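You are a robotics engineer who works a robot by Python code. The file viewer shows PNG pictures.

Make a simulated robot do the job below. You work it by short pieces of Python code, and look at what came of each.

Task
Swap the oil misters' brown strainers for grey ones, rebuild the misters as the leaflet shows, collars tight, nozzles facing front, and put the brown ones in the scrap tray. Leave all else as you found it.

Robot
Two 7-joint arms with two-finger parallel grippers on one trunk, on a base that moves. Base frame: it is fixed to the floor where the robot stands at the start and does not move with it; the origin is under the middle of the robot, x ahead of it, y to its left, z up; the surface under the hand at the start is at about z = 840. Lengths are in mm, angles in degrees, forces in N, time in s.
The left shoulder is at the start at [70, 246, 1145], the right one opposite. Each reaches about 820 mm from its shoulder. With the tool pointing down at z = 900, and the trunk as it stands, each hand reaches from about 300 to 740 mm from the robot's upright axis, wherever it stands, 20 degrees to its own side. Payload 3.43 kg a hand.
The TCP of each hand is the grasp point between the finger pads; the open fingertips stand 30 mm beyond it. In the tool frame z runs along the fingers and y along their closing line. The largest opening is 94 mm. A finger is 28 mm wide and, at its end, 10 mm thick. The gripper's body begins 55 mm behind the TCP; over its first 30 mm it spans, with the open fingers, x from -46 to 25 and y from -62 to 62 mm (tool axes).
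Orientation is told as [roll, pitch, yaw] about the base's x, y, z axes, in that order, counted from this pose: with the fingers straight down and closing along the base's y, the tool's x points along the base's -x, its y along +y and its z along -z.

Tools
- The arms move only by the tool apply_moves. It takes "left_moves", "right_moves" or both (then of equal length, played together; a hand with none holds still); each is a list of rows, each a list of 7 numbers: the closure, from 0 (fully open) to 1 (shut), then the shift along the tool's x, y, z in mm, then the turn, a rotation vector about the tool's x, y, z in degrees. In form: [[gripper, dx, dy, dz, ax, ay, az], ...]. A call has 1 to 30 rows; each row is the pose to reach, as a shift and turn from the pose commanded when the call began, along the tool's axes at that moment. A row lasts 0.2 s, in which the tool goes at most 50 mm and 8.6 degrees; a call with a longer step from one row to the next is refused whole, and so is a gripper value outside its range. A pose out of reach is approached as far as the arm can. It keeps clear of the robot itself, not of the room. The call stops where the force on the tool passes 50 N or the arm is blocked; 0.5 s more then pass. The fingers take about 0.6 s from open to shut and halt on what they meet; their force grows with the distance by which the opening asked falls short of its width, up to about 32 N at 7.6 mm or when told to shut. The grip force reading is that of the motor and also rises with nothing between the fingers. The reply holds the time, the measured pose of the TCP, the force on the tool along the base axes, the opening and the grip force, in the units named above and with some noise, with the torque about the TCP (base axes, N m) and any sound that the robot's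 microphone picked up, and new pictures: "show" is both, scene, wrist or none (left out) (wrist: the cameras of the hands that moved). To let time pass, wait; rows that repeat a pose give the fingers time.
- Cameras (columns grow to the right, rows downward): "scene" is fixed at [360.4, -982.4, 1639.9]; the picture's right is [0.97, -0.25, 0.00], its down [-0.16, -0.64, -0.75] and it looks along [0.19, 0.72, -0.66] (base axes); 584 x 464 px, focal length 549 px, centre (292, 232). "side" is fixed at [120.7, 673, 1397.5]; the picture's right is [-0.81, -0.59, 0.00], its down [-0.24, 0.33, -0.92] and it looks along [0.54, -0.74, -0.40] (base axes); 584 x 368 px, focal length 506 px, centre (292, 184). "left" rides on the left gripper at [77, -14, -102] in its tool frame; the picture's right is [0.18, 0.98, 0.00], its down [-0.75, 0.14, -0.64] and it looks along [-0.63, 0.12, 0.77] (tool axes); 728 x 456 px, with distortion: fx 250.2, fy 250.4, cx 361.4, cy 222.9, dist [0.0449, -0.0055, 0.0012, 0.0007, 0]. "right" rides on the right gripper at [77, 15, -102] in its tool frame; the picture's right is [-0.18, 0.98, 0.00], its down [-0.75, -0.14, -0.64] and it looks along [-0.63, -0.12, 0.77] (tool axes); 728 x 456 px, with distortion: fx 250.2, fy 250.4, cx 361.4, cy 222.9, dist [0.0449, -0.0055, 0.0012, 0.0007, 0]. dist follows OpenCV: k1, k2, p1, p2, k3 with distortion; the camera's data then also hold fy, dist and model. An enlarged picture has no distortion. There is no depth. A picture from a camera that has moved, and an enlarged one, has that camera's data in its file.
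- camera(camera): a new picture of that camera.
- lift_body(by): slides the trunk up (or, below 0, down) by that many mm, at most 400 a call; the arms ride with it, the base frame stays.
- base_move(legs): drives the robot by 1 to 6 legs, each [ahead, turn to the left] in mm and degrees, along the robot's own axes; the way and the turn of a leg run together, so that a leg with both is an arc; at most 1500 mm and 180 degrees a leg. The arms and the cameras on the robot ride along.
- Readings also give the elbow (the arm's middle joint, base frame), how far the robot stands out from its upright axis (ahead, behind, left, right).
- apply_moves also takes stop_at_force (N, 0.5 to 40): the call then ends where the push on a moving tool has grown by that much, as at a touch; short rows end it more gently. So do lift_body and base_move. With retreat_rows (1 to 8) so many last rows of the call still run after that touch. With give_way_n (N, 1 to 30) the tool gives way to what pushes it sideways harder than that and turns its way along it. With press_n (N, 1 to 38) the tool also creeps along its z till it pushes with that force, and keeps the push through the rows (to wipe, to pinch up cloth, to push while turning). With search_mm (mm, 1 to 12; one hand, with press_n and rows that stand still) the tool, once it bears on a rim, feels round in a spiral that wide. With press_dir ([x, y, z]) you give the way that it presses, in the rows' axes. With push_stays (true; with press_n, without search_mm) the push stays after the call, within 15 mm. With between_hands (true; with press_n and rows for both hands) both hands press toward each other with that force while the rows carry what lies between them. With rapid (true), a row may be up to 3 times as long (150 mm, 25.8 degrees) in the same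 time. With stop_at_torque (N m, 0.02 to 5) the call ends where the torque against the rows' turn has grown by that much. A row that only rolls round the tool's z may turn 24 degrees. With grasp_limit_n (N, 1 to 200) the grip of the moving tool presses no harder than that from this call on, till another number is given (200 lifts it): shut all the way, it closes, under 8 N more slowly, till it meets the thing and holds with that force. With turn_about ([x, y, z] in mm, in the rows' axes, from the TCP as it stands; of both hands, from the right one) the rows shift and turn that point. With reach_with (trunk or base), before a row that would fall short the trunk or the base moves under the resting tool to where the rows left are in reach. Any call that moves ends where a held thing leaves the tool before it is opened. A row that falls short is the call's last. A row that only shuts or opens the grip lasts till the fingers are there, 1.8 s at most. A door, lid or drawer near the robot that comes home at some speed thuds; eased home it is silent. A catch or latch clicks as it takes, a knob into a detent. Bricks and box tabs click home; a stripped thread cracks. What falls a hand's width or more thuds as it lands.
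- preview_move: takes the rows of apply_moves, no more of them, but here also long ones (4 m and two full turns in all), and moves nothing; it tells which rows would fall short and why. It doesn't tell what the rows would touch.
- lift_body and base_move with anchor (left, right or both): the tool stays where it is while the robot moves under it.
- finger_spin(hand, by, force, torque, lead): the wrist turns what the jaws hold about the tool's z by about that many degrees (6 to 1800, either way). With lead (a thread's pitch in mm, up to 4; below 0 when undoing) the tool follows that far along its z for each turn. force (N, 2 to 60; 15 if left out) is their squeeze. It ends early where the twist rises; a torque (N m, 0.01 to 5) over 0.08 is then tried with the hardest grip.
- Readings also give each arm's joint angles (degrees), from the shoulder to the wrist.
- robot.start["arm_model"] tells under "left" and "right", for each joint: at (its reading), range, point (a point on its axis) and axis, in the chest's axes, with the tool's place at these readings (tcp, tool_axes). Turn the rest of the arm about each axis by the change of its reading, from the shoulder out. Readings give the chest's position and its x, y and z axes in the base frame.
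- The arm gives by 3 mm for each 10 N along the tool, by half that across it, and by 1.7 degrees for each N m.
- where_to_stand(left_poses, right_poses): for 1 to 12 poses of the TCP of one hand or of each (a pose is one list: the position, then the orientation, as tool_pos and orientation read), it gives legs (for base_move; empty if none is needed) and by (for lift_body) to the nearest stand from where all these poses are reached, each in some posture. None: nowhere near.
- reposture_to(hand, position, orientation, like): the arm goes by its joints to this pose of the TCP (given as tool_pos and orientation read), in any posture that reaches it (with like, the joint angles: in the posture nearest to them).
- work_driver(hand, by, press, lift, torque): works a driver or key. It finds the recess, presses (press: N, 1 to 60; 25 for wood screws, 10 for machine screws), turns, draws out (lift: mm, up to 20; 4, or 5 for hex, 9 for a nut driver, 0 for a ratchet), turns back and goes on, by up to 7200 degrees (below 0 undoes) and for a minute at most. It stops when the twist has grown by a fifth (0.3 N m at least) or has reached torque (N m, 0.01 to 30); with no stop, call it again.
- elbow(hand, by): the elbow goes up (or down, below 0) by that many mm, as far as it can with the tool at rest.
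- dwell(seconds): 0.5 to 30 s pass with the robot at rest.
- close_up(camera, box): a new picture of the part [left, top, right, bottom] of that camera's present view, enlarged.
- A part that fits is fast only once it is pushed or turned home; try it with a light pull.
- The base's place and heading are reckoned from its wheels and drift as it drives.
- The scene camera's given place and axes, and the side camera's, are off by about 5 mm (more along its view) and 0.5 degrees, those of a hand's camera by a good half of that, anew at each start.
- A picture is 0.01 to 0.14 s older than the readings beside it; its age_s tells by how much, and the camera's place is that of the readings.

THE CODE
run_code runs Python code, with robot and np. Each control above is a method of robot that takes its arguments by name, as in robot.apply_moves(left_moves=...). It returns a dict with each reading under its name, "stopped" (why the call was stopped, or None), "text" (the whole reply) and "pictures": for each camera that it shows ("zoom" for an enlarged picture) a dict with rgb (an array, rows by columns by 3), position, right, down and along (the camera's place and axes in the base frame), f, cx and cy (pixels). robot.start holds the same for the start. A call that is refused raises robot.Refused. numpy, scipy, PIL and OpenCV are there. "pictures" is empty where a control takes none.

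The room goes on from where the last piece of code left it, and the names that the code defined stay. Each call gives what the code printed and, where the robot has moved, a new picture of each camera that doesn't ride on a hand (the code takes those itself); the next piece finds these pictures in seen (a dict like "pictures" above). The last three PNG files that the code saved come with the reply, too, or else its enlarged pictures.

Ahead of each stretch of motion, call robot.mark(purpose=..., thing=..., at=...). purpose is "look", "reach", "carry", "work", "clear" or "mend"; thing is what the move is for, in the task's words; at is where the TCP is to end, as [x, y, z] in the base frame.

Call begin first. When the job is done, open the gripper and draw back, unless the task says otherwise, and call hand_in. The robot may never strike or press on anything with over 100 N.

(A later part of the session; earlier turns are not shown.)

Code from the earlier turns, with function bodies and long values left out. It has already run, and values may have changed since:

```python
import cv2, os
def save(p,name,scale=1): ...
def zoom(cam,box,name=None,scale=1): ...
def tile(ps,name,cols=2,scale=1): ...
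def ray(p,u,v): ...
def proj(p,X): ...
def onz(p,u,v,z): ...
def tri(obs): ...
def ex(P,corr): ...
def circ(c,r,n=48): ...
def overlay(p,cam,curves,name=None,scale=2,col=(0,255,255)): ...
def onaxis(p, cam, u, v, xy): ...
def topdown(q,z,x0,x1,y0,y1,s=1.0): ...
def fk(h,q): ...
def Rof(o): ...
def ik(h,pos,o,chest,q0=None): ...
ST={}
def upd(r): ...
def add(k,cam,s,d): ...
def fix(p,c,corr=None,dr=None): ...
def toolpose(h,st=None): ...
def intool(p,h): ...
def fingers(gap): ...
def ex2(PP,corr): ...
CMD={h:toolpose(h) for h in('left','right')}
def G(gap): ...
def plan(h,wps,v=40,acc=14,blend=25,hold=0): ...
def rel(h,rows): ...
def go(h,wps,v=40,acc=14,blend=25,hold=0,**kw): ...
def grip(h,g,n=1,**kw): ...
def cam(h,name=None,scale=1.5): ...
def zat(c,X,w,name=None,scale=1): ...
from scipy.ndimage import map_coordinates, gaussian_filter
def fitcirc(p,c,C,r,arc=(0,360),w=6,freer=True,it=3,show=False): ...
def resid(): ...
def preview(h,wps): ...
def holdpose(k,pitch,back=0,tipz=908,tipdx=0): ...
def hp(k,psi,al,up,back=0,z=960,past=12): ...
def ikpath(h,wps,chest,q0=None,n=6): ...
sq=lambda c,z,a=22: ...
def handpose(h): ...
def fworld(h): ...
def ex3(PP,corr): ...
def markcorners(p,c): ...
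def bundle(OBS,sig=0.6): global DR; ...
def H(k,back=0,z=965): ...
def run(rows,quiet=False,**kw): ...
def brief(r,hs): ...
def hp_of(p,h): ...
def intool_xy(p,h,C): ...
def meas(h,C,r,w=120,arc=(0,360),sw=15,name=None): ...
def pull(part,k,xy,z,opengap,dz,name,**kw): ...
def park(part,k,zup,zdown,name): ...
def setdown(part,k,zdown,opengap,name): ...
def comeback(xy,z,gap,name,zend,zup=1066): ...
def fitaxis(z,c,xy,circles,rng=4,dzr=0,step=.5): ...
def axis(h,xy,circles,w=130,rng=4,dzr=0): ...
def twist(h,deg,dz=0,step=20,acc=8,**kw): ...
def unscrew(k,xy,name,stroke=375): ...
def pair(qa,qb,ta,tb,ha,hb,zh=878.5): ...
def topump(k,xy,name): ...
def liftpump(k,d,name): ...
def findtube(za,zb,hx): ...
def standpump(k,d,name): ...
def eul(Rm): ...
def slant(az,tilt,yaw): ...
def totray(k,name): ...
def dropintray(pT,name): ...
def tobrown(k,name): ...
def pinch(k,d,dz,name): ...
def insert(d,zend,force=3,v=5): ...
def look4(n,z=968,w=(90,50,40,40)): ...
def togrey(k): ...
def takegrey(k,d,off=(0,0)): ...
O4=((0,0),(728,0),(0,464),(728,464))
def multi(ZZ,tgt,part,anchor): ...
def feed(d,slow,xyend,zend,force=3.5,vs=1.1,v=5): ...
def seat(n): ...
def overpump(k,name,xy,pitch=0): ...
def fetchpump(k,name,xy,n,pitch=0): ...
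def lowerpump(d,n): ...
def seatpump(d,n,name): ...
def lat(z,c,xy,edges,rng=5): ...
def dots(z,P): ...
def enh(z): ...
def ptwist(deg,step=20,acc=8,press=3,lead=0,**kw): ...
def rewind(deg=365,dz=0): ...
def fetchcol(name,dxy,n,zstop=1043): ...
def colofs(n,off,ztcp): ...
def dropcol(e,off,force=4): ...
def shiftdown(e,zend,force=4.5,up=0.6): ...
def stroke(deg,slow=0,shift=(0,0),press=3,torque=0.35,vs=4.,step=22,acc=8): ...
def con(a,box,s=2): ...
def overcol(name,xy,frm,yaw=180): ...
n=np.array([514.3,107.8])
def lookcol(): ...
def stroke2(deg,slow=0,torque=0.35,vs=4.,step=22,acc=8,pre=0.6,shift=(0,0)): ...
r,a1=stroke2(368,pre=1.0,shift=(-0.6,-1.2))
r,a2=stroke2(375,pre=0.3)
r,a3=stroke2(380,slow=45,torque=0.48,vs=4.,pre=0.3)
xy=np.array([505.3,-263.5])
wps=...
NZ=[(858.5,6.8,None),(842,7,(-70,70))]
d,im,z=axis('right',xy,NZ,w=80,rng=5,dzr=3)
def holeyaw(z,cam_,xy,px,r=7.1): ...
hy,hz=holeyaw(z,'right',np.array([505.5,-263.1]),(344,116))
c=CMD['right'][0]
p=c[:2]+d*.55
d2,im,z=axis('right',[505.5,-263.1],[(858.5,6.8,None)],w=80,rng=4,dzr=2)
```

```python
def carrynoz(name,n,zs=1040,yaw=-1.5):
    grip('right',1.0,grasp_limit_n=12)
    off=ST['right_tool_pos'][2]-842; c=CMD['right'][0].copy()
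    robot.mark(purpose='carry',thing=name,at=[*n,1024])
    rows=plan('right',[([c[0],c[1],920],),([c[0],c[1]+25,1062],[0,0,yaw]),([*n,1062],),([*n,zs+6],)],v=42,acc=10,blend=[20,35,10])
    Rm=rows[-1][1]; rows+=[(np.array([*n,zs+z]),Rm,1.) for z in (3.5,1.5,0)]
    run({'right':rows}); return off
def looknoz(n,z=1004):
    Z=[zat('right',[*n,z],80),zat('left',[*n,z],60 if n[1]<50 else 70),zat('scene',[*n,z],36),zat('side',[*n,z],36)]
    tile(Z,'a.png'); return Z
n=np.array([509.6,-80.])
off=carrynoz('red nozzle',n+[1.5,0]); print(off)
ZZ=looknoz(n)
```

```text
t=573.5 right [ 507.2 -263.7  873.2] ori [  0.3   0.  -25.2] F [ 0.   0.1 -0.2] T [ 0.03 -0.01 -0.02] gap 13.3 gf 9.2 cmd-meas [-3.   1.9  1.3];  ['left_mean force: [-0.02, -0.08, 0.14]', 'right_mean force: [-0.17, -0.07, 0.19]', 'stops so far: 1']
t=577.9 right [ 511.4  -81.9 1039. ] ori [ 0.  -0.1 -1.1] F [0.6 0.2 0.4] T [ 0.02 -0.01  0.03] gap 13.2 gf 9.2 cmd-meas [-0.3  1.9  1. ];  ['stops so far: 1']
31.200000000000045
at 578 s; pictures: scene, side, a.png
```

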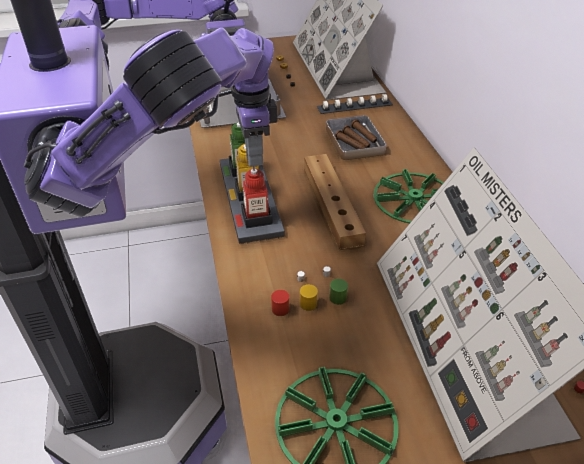

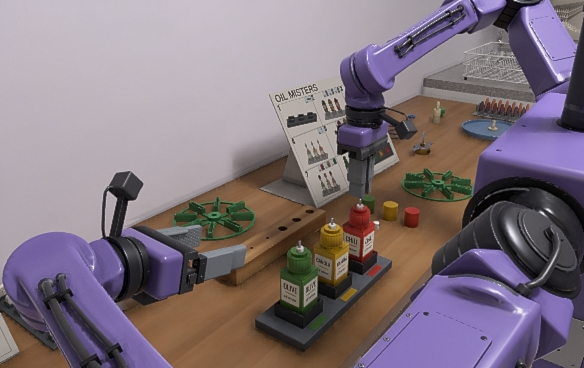

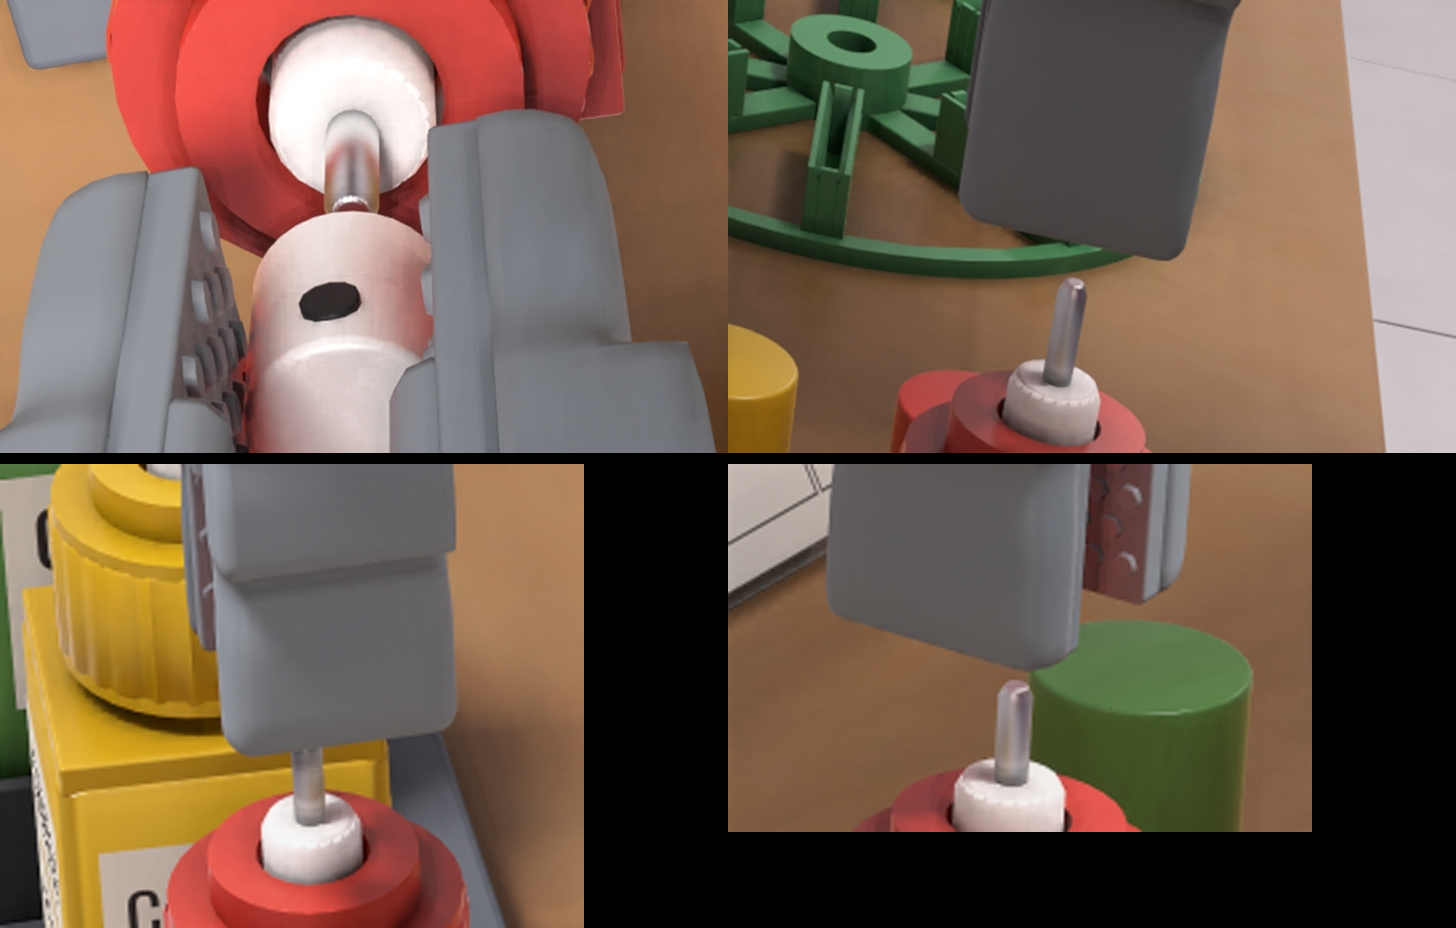

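```python
def ony(z,c,px,y):
    o,dr=ray(fix(z,c),*px); return o+dr*((y-o[1])/dr[1])
def nozofs(Z,n,off,L,S,stemR,nx=None,Sd=None):
    """L,S: (finger left px, finger right px, stem px) in left and scene tiles; stemR: px on the stem's axis at its base (z 987)"""
    t,M=hp_of(Z[0],'right'); zb=t[2]-off
    o,s=fitaxis(Z[0],'right',t[:2],[(zb,6.7,(-60,60)),(zb+16.5,6.8,(-75,75))],3,0); nz=(o-t)[:2]
    zt=t[2]-(ST['right_tool_pos'][2]-988.5)
    o2,s2=fitaxis(Z[0],'right',t[:2],[(zt,5.6,(60,300)),(zt-3.7,6.9,(-70,70)),(zt-3.7,13.1,(-110,110))],4,2); st=(o2-t)[:2]
    print('nozzle rel hand',nz,'%.2f'%s,' pump rel hand',st,o2[2],'%.2f'%s2)
    im=overlay(Z[0],'right',[circ([o[0],o[1],zb],6.7),circ([o[0],o[1],zb+16.5],6.8)]+[circ([o2[0],o2[1],zt+o2[2]+a],b) for a,b in((0,5.6),(-3.7,6.9),(-3.7,13.1))],scale=1)
    for z,c,P,o_,sg in ((Z[1],'left',L,O4[1],1),(Z[2],'scene',S,O4[2],-1)):
        if P is None: continue
        P=[np.array(p)-o_ for p in P]; yh=n[1]-st[1]
        a,b=[ony(z,c,p,yh+sg*11.6) for p in P[:2]]; sp=ony(z,c,P[2],n[1])
        print(c,'finger width %.1f'%abs(a[0]-b[0]),'stem rel hand x %.2f'%(sp[0]-(a[0]+b[0])/2),'stem z %.1f'%sp[2],'finger z',a[2].round(1),b[2].round(1))
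    return im,nz,st
im,nz,st=nozofs(ZZ,n,off,[(961,185),(1189,235),(1073,288)],[(222,725),(457,700),(308,765)],None)
tile([im],'a.png')
```

```text
nozzle rel hand [-1.5  0.3] 0.91  pump rel hand [-4.   0.8] 0.5 0.69
left finger width 29.5 stem rel hand x -2.38 stem z 996.4 finger z 1009.4 1009.0
scene finger width 29.7 stem rel hand x -2.29 stem z 993.1 finger z 1009.7 1008.3
at 578 s; pictures: a.png
```

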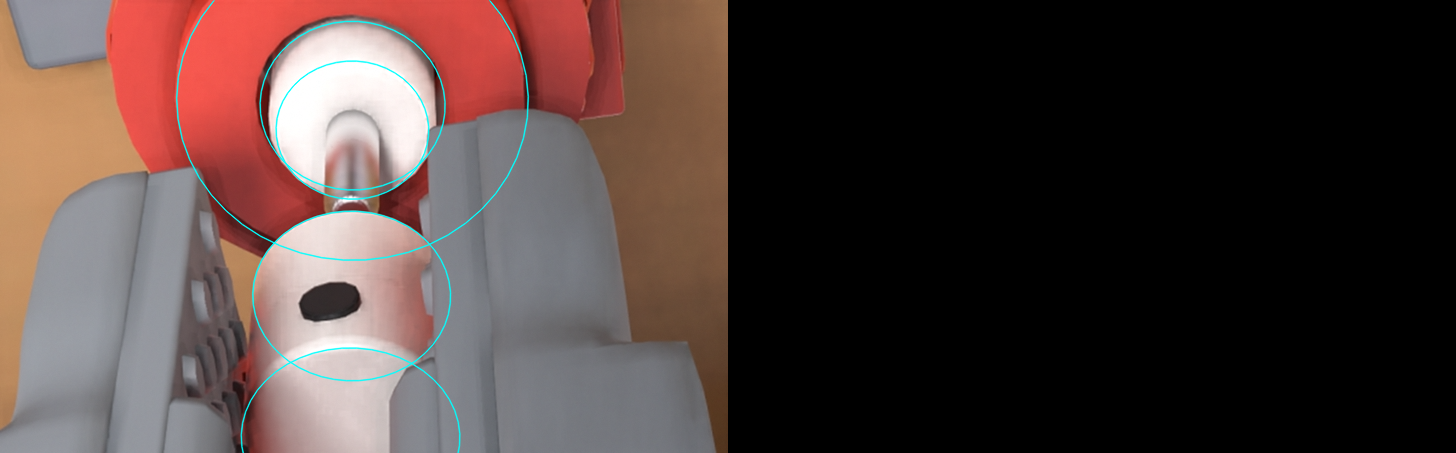

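```python
c,Rm=CMD['right']; e=np.array([-1.2,0.1,0])
r=run({'right':[(c+e*a+[0,0,z],Rm,1.) for a,z in ((.5,-1),(1,-2.6),(1,-4.2),(1,-5.3),(1,-5.8))]},stop_at_force=3)
ZZ=looknoz(n)
```

```text
t=579.2 right [ 509.7  -80.8 1034.8] ori [ 0.  -0.1 -1.1] F [-0.4 -0.6 -0.2] T [-0.01 -0.03 -0.01] gap 13.2 gf 8.9 cmd-meas [ 0.2  0.9 -0.6];  ['stops so far: 1']
at 579 s; pictures: scene, side, a.png
```

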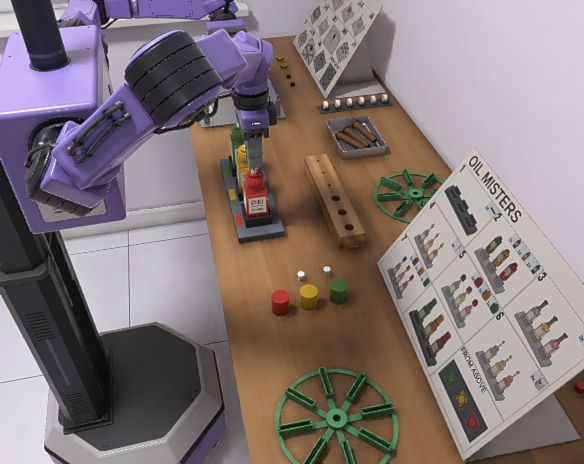

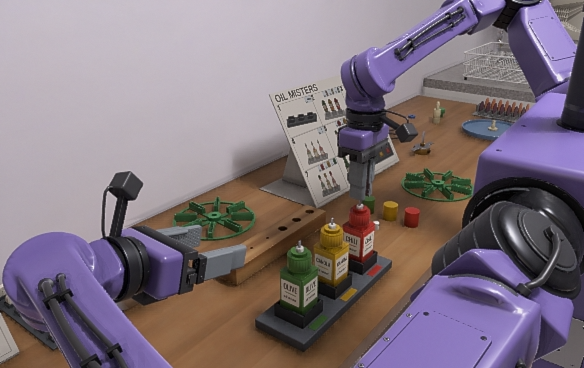

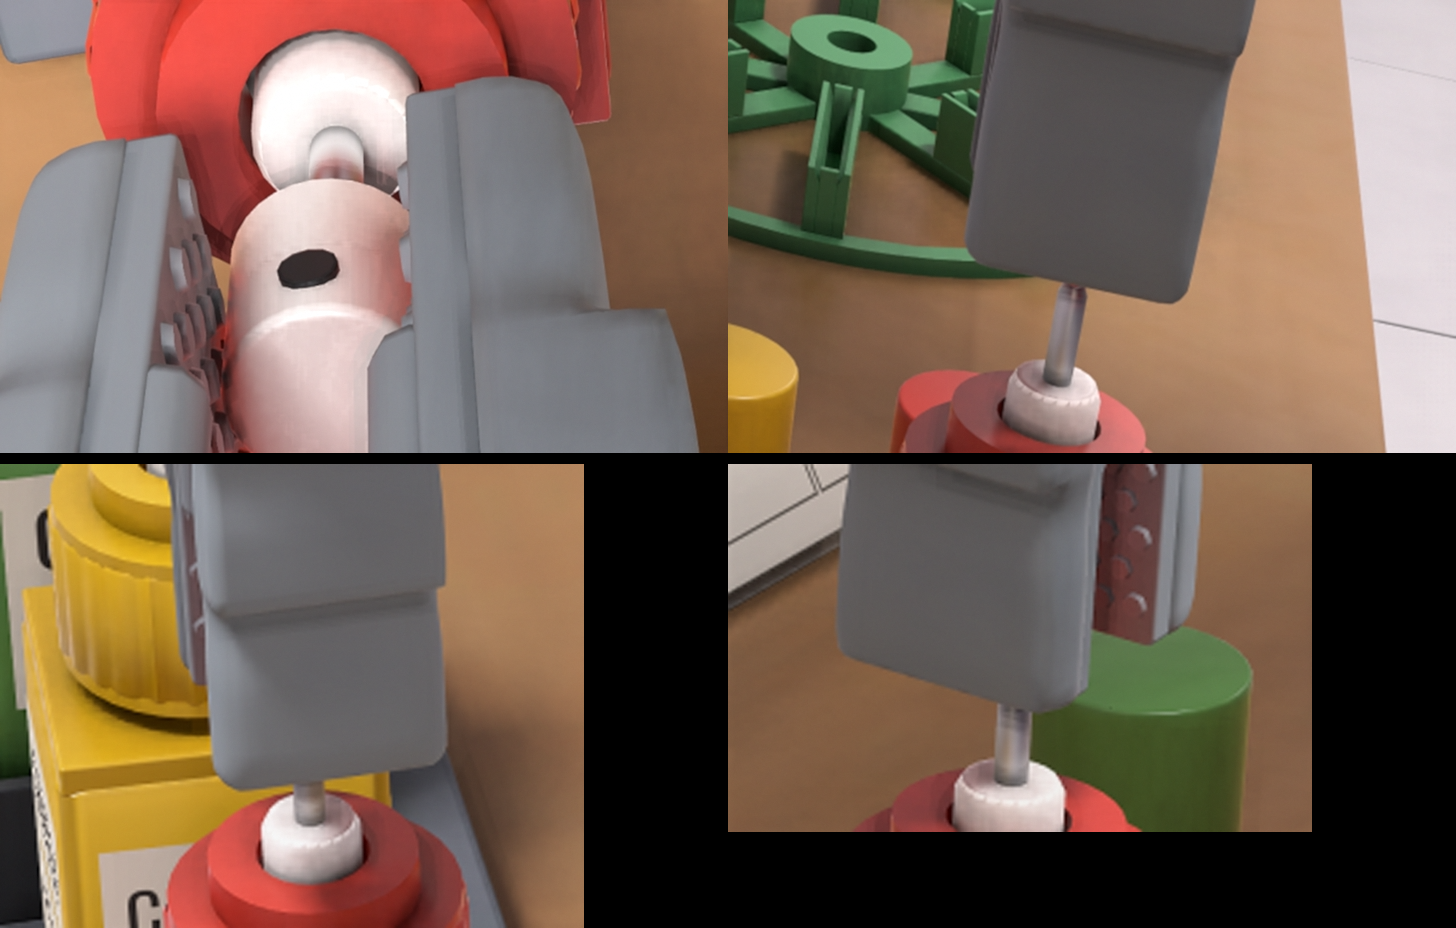

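```python
robot.mark(purpose='work',thing='red nozzle',at=[509.7,-80.3,1022])
def pressdown(e,zend,force,v=1.3):
    c,Rm=CMD['right']; e=np.array([*e,0.]); P=[c+e+[0,0,-.5]]; z=-.5
    while c[2]+z>zend: z-=v; P.append(c+e+[0,0,z])
    r=run({'right':[(p,Rm,1.) for p in P]},stop_at_force=force); print('heard',r.get('heard')); return r
r=pressdown([-0.1,0.25],1018,8)
ZZ=looknoz(n,1000)
```

```text
t=581.6 right [ 510.5  -80.9 1025.9] ori [ 0.  -0.1 -1.1] F [ 0.6 -0.2 -0.6] T [-0.01  0.04  0.01] gap 13.2 gf 9.5 cmd-meas [-0.7  1.2  0. ];  ['stops so far: 1', "stopped in row 10 (right hand): the force on the tool changed by as much as was asked; the commanded pose now lies on the row's line, as far along as "]
heard None
at 582 s; pictures: scene, side, a.png
```

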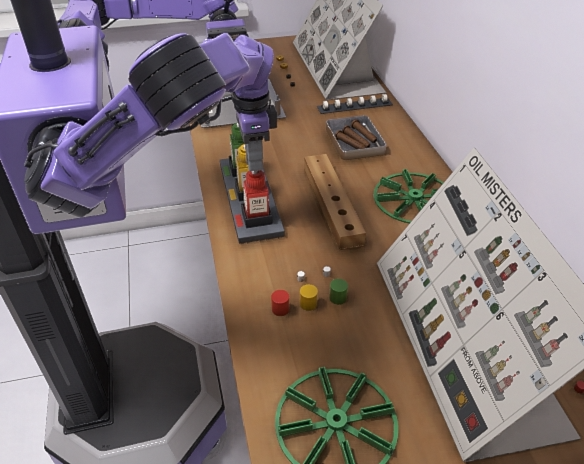

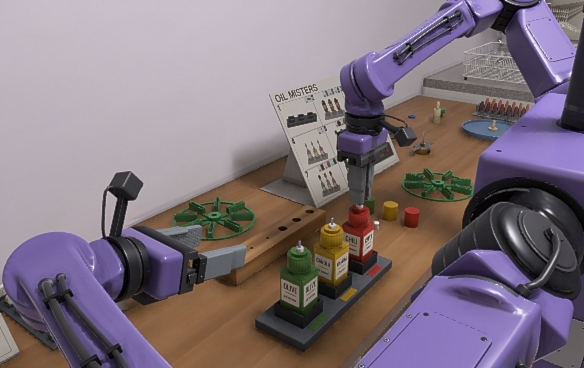

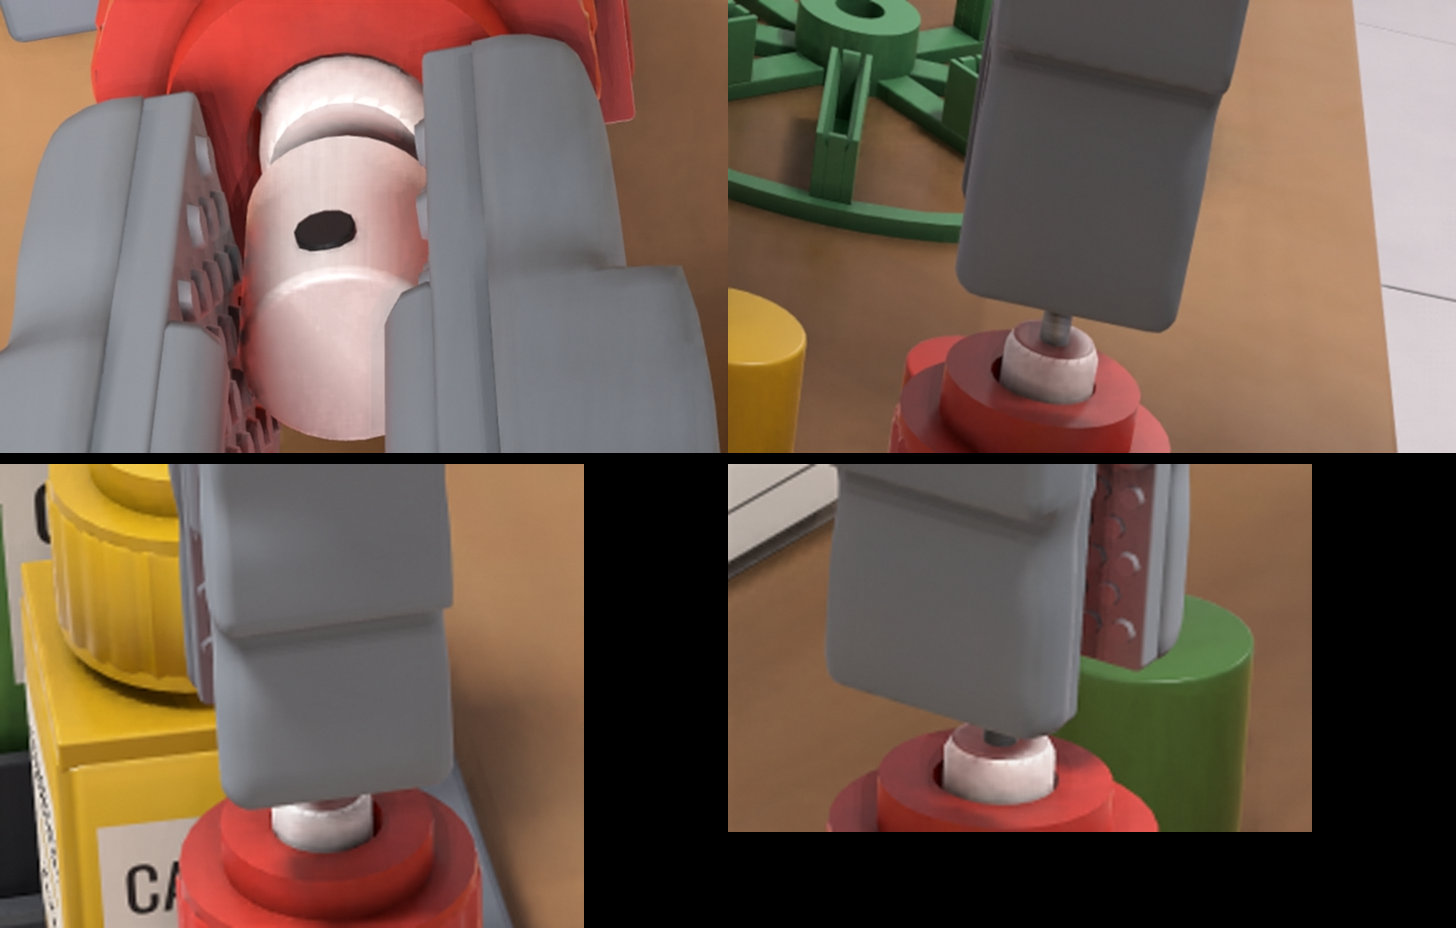

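```python
def home(zend,force=15,lim=22,v=1.2):
    c,Rm=CMD['right']; P=[c+[0,0,-.3]]; z=-.3
    while c[2]+z>zend: z-=v; P.append(c+[0,0,z])
    r=run({'right':[(p,Rm,1.) for p in P]},stop_at_force=force,grasp_limit_n=lim); print('heard',r.get('heard')); return r
r=home(1016.5)
ZZ=looknoz(n,1000)
```

```text
t=583.7 right [ 508.1  -80.5 1022.9] ori [-0.1 -0.4 -1.2] F [-0.4 -1.5 11.5] T [-0.04  0.   -0.02] gap 13.1 gf 19.5 cmd-meas [ 1.7  0.8 -6.9];  ['heard: snap', 'stops so far: 1']
heard snap
at 584 s; pictures: scene, side, a.png
```

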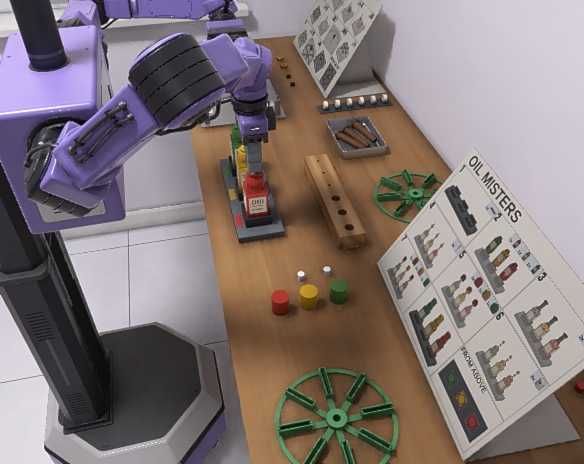

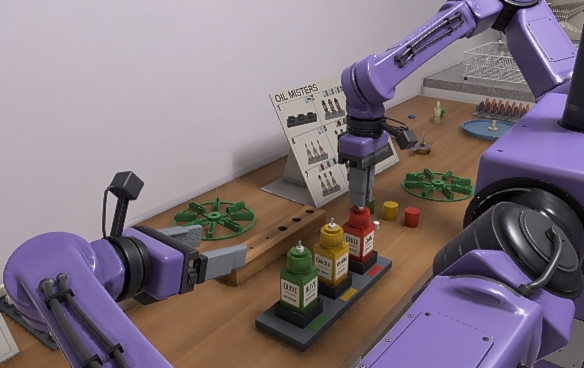

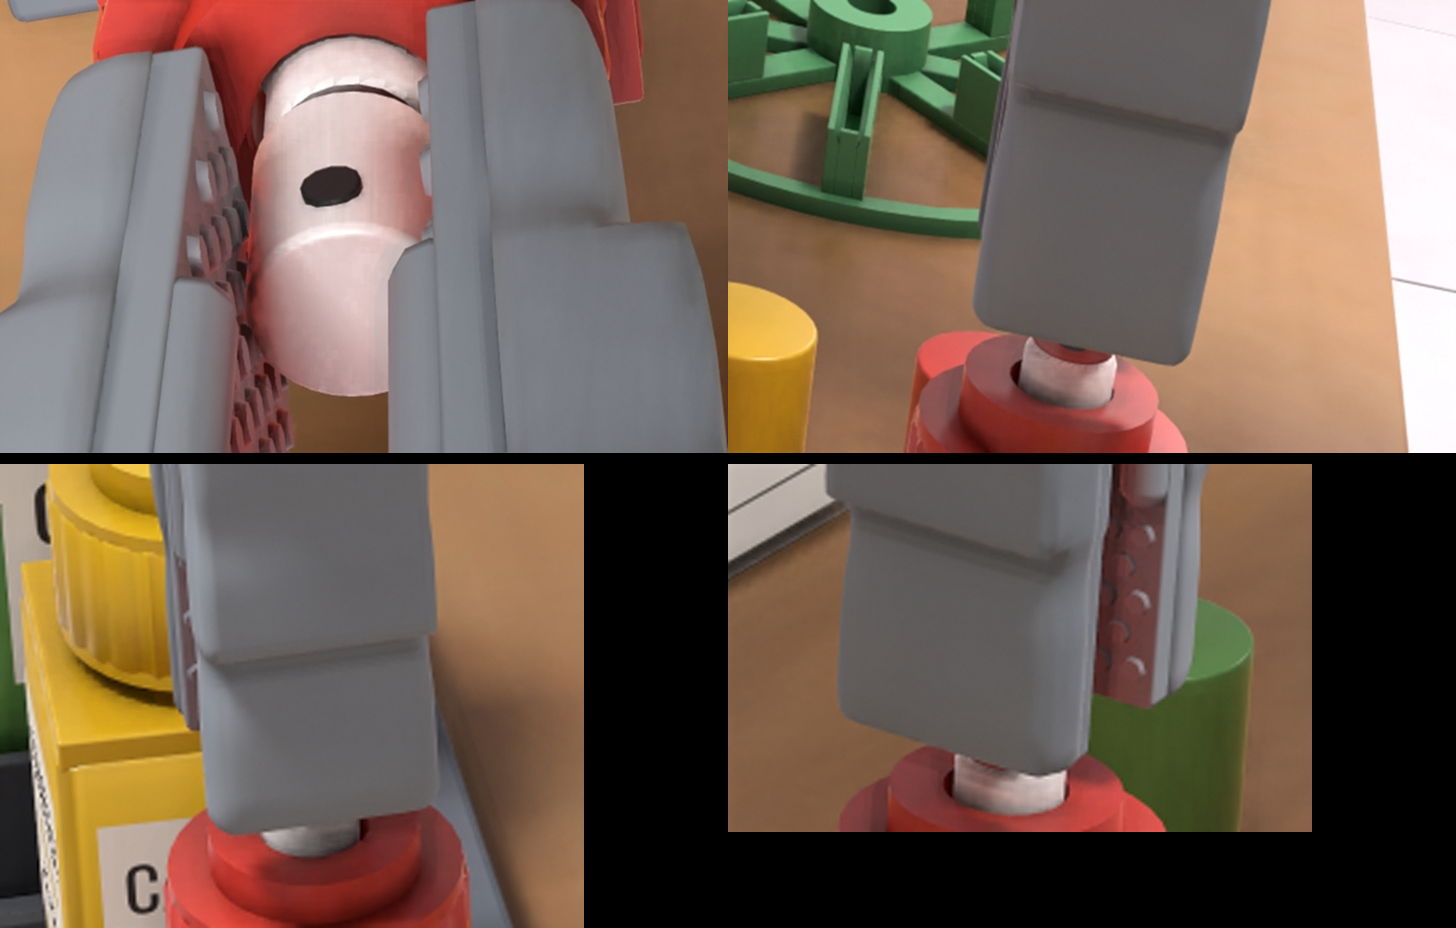

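```python
def tug(zseat,up=3.5,lim=14):
    c,Rm=CMD['right']; zs=np.linspace(c[2],zseat+up,5)[1:]
    before=zat('side',[*n,985],50)
    r=run({'right':[(np.array([c[0],c[1],z]),Rm,1.) for z in list(zs)+[zs[-1]]*2]},grasp_limit_n=lim)
    after=zat('side',[*n,985],50); print('pull',r.get('right_mean force'),r.get('heard'))
    return before,after,r
b_,a_,r=tug(1023)
tile([b_,a_,zat('right',[*n,1002],80)],'a.png')
```

```text
t=585.0 right [ 508.9  -81.7 1026.9] ori [-0.1 -0.4 -1.1] F [-0.6  0.7 -1.2] T [-0.01  0.01  0.  ] gap 13.3 gf 13.3 cmd-meas [ 0.9  2.  -0.4];  ['left_mean force: [-0.09, 0.09, -0.32]', 'right_mean force: [-0.17, 0.12, -0.4]', 'stops so far: 1']
pull [-0.17, 0.12, -0.4] None
at 585 s; pictures: scene, side, a.png
```

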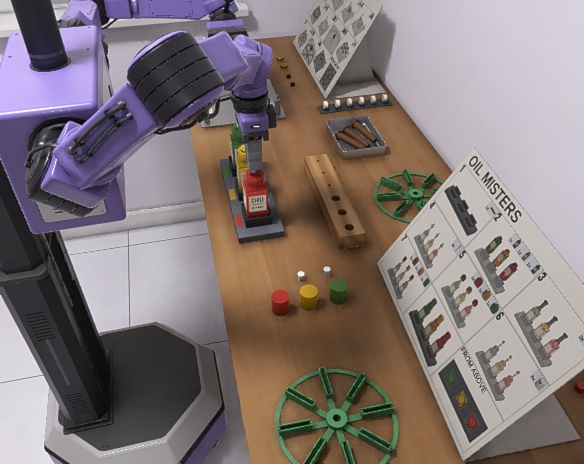

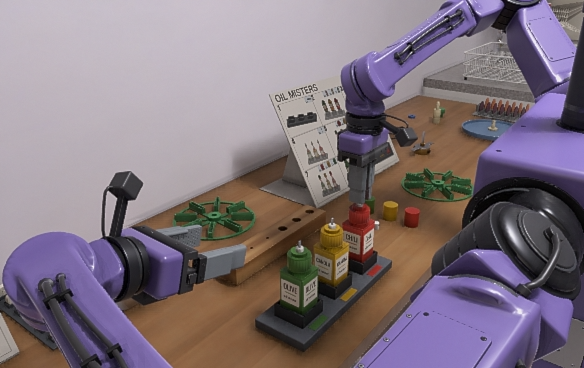

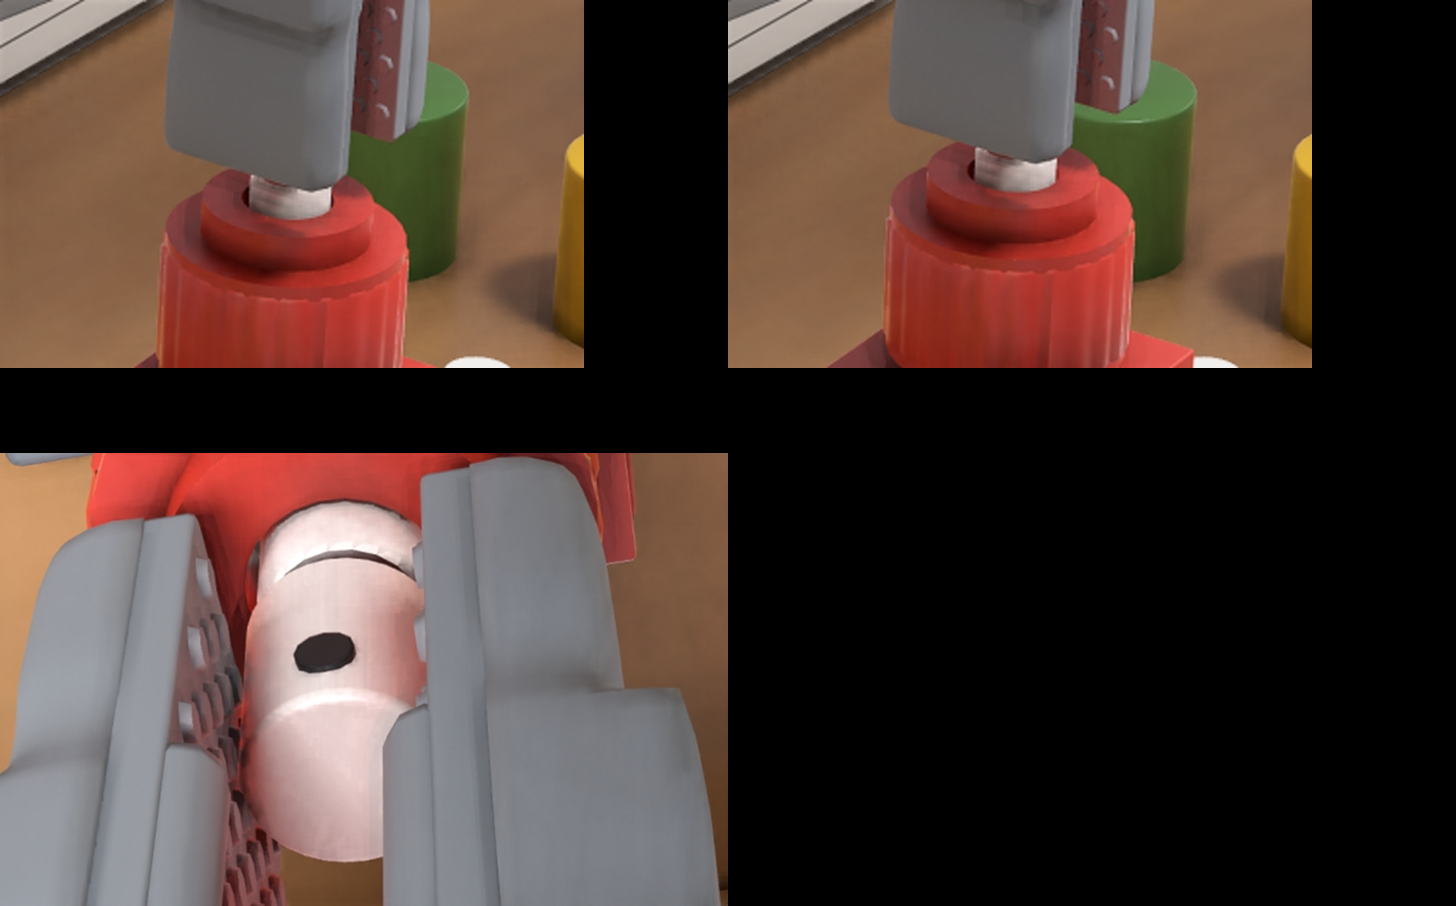

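```python
def setback(name,dz=-5):
    c,Rm=CMD['right']
    run({'right':[(c+[0,0,dz*a],Rm,1.) for a in (.35,.7,1,1)]})
    robot.mark(purpose='clear',thing=name,at=[c[0],c[1],1055])
def overnoz(name,xy,yaw=0,g=26):
    c=CMD['right'][0]; xy=np.array(xy)
    robot.mark(purpose='reach',thing=name,at=[*xy,874.5])
    wps=[([c[0],c[1],1060],),([xy[0],xy[1]+25,1060],[0,0,yaw],G(26)),([*xy,960],),([*xy,905],),([*xy,900],)]
    go('right',wps,v=42,acc=10,blend=[15,40,10,2])
    d,im,z=axis('right',xy,[(858.5,6.8,None),(843.5,6.7,(-60,60))],w=80,rng=5,dzr=3)
    return d,im,z
def findhole(z,xy,zc=855.4):
    q=fix(z,'right'); g=gaussian_filter(z['rgb'].astype(float).mean(2),1.5)
    a=np.radians(np.arange(110,251,2.)); P=np.c_[xy[0]+7.1*np.cos(a),xy[1]+7.1*np.sin(a),np.full(len(a),zc)]
    uv=proj(q,P); m=np.zeros(g.shape,np.uint8)
    for u in uv: cv2.circle(m,(int(u[0]),int(u[1])),26,1,-1)
    lo=g[m>0].min(); b=(g<lo+22)&(m>0); nl,lab=cv2.connectedComponents(b.astype(np.uint8)); k=np.argmax(np.bincount(lab[b])); ys,xs=np.nonzero(lab==k)
    px=(xs.mean()+.5,ys.mean()+.5); return px,holeyaw(z,'right',np.array(xy),px)
setback('red nozzle')
grip('right',G(26),quiet=True)
redimg=zat('side',[*n,995],50)
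d,im,z=overnoz('yellow nozzle',[560.3,-265])
t,_=hp_of(z,'right'); print(findhole(z,t[:2]+d))
tile([im,zat('side',[*n,990],60),zat('scene',[*n,990],60),zat('left',[*n,990],70)],'a.png')
```

```text
t=586.0 right [ 509.7  -79.7 1023.9] ori [-0.1 -0.4 -1.2] F [0.1 0.5 0.3] T [-0.01  0.   -0.03] gap 13.3 gf 13.1 cmd-meas [ 0.1  0.  -2.4];  ['stops so far: 1']
t=589.8 right [ 563.5 -265.7  902.4] ori [ 0.  -0.3  0. ] F [ 0.6  0.6 -1. ] T [ 0.01 -0.01  0.03] gap 26.4 gf 0.1 cmd-meas [-3.2  0.7 -2.4];  ['stops so far: 1']
axis [ 560.  -265.6   -0.5] score 1.13 rel hand [-4.95  1.45] hand [ 564.95 -267.05  901.7 ]
((np.float64(338.319430814524), np.float64(108.02600588812561)), (np.float64(-1.0053382239166557), np.float64(854.7667854748031)))
at 590 s; pictures: scene, side, a.png
```

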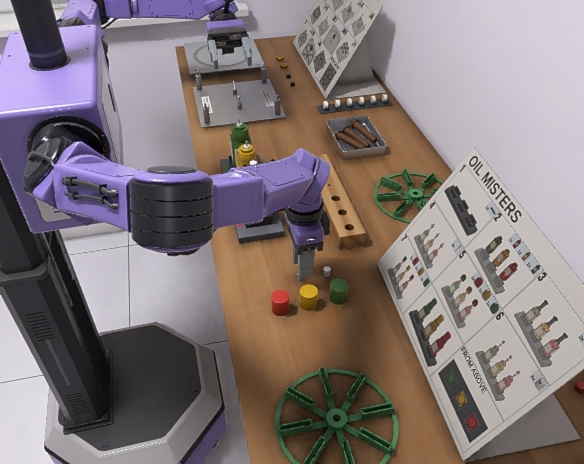

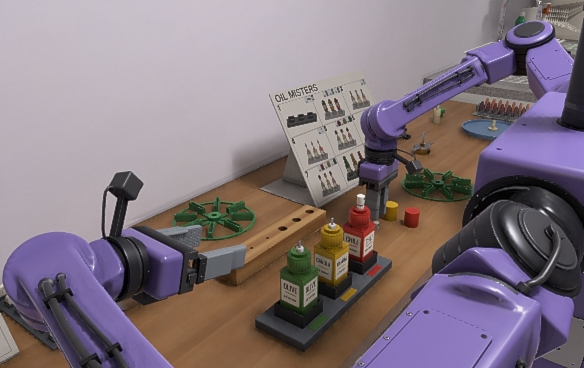

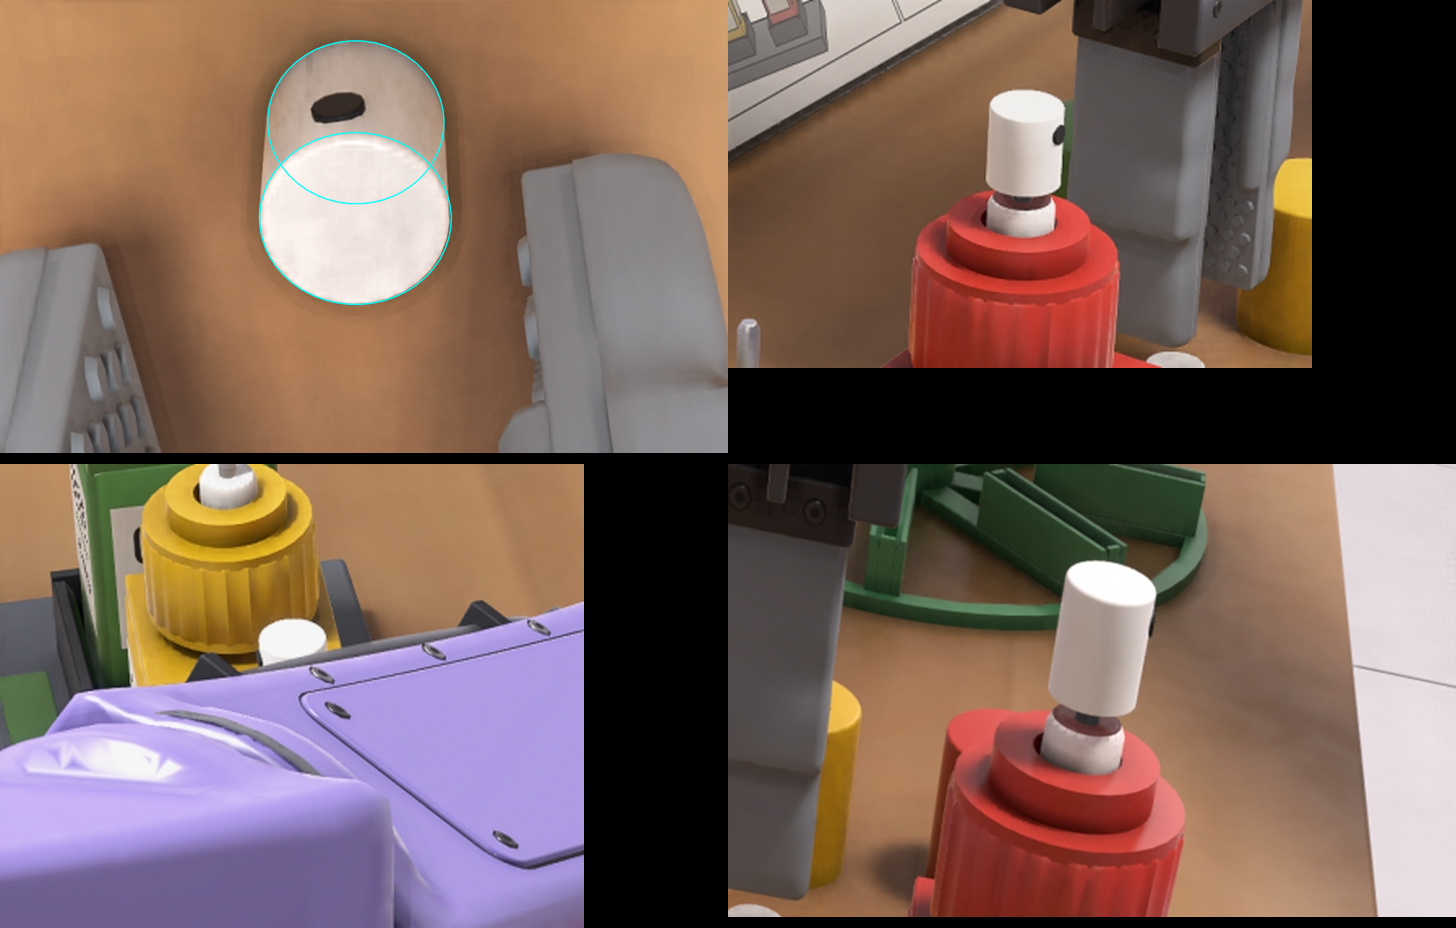

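```python
def downnoz(e,xy):
    c=CMD['right'][0]; p=c[:2]+e
    go('right',[([*p,889],),([*p,874.3],None,G(22))],v=12,acc=6,blend=5)
    d2,im,z=axis('right',xy,[(858.5,6.8,None),(843.5,6.7,(-60,60))],w=90,rng=4,dzr=3)
    tile([im,zat('side',[*xy,855],50),zat('scene',[*xy,852],40)],'a.png'); return d2,z
d2,z=downnoz(np.array([-3.5,1.2]),np.array([560,-265.6]))
```

```text
t=591.6 right [ 558.9 -264.5  875.2] ori [ 0.  -0.3  0. ] F [-0.6 -0.2 -0.1] T [-0.02  0.01  0.  ] gap 22.2 gf 0.1 cmd-meas [-2.1  0.7 -0.9];  ['stops so far: 1']
axis [ 561.  -265.5   -1.5] score 0.97 rel hand [0.85 0.62] hand [ 560.15 -266.12  876.81]
at 592 s; pictures: scene, side, a.png
```

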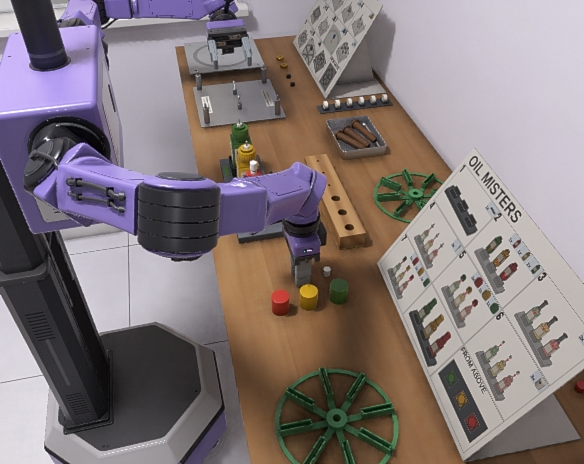

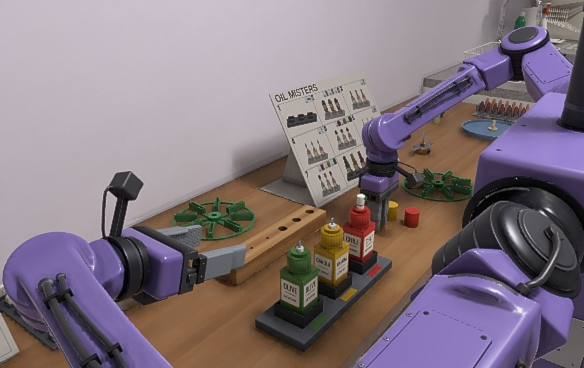

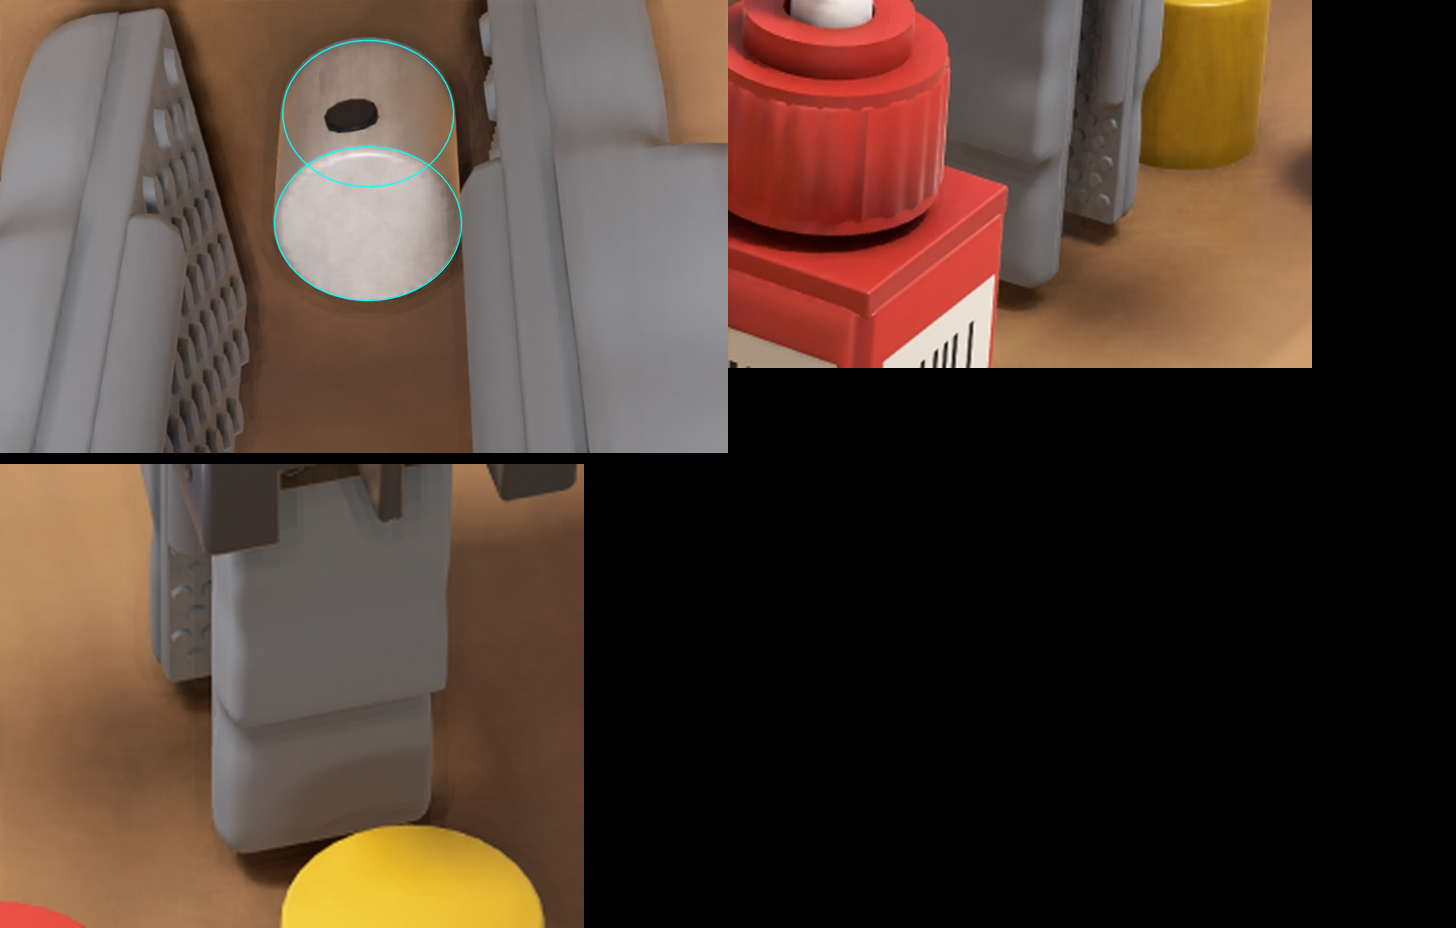

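```python
n=np.array([510.5,14.])
off=carrynoz('yellow nozzle',n+[-0.6,0.3],zs=1036.5); print(off)
ZZ=looknoz(n,1002)
```

```text
t=593.0 right [ 557.  -265.3  875.2] ori [ 0.  -0.3  0.1] F [0.7 0.7 1.1] T [ 0.01 -0.01  0.04] gap 13.4 gf 9.4 cmd-meas [-0.2  1.5 -0.9];  ['left_mean force: [0.02, 0.16, 0.03]', 'right_mean force: [0.14, -0.03, 0.0]', 'stops so far: 1']
t=597.3 right [ 510.9   11.8 1037.3] ori [-0.1  0.  -1.5] F [-1.2  0.3 -0.6] T [-0.01  0.05  0.02] gap 13.4 gf 9.6 cmd-meas [-1.   2.5 -0.8];  ['stops so far: 1']
33.200000000000045
at 597 s; pictures: scene, side, a.png
```

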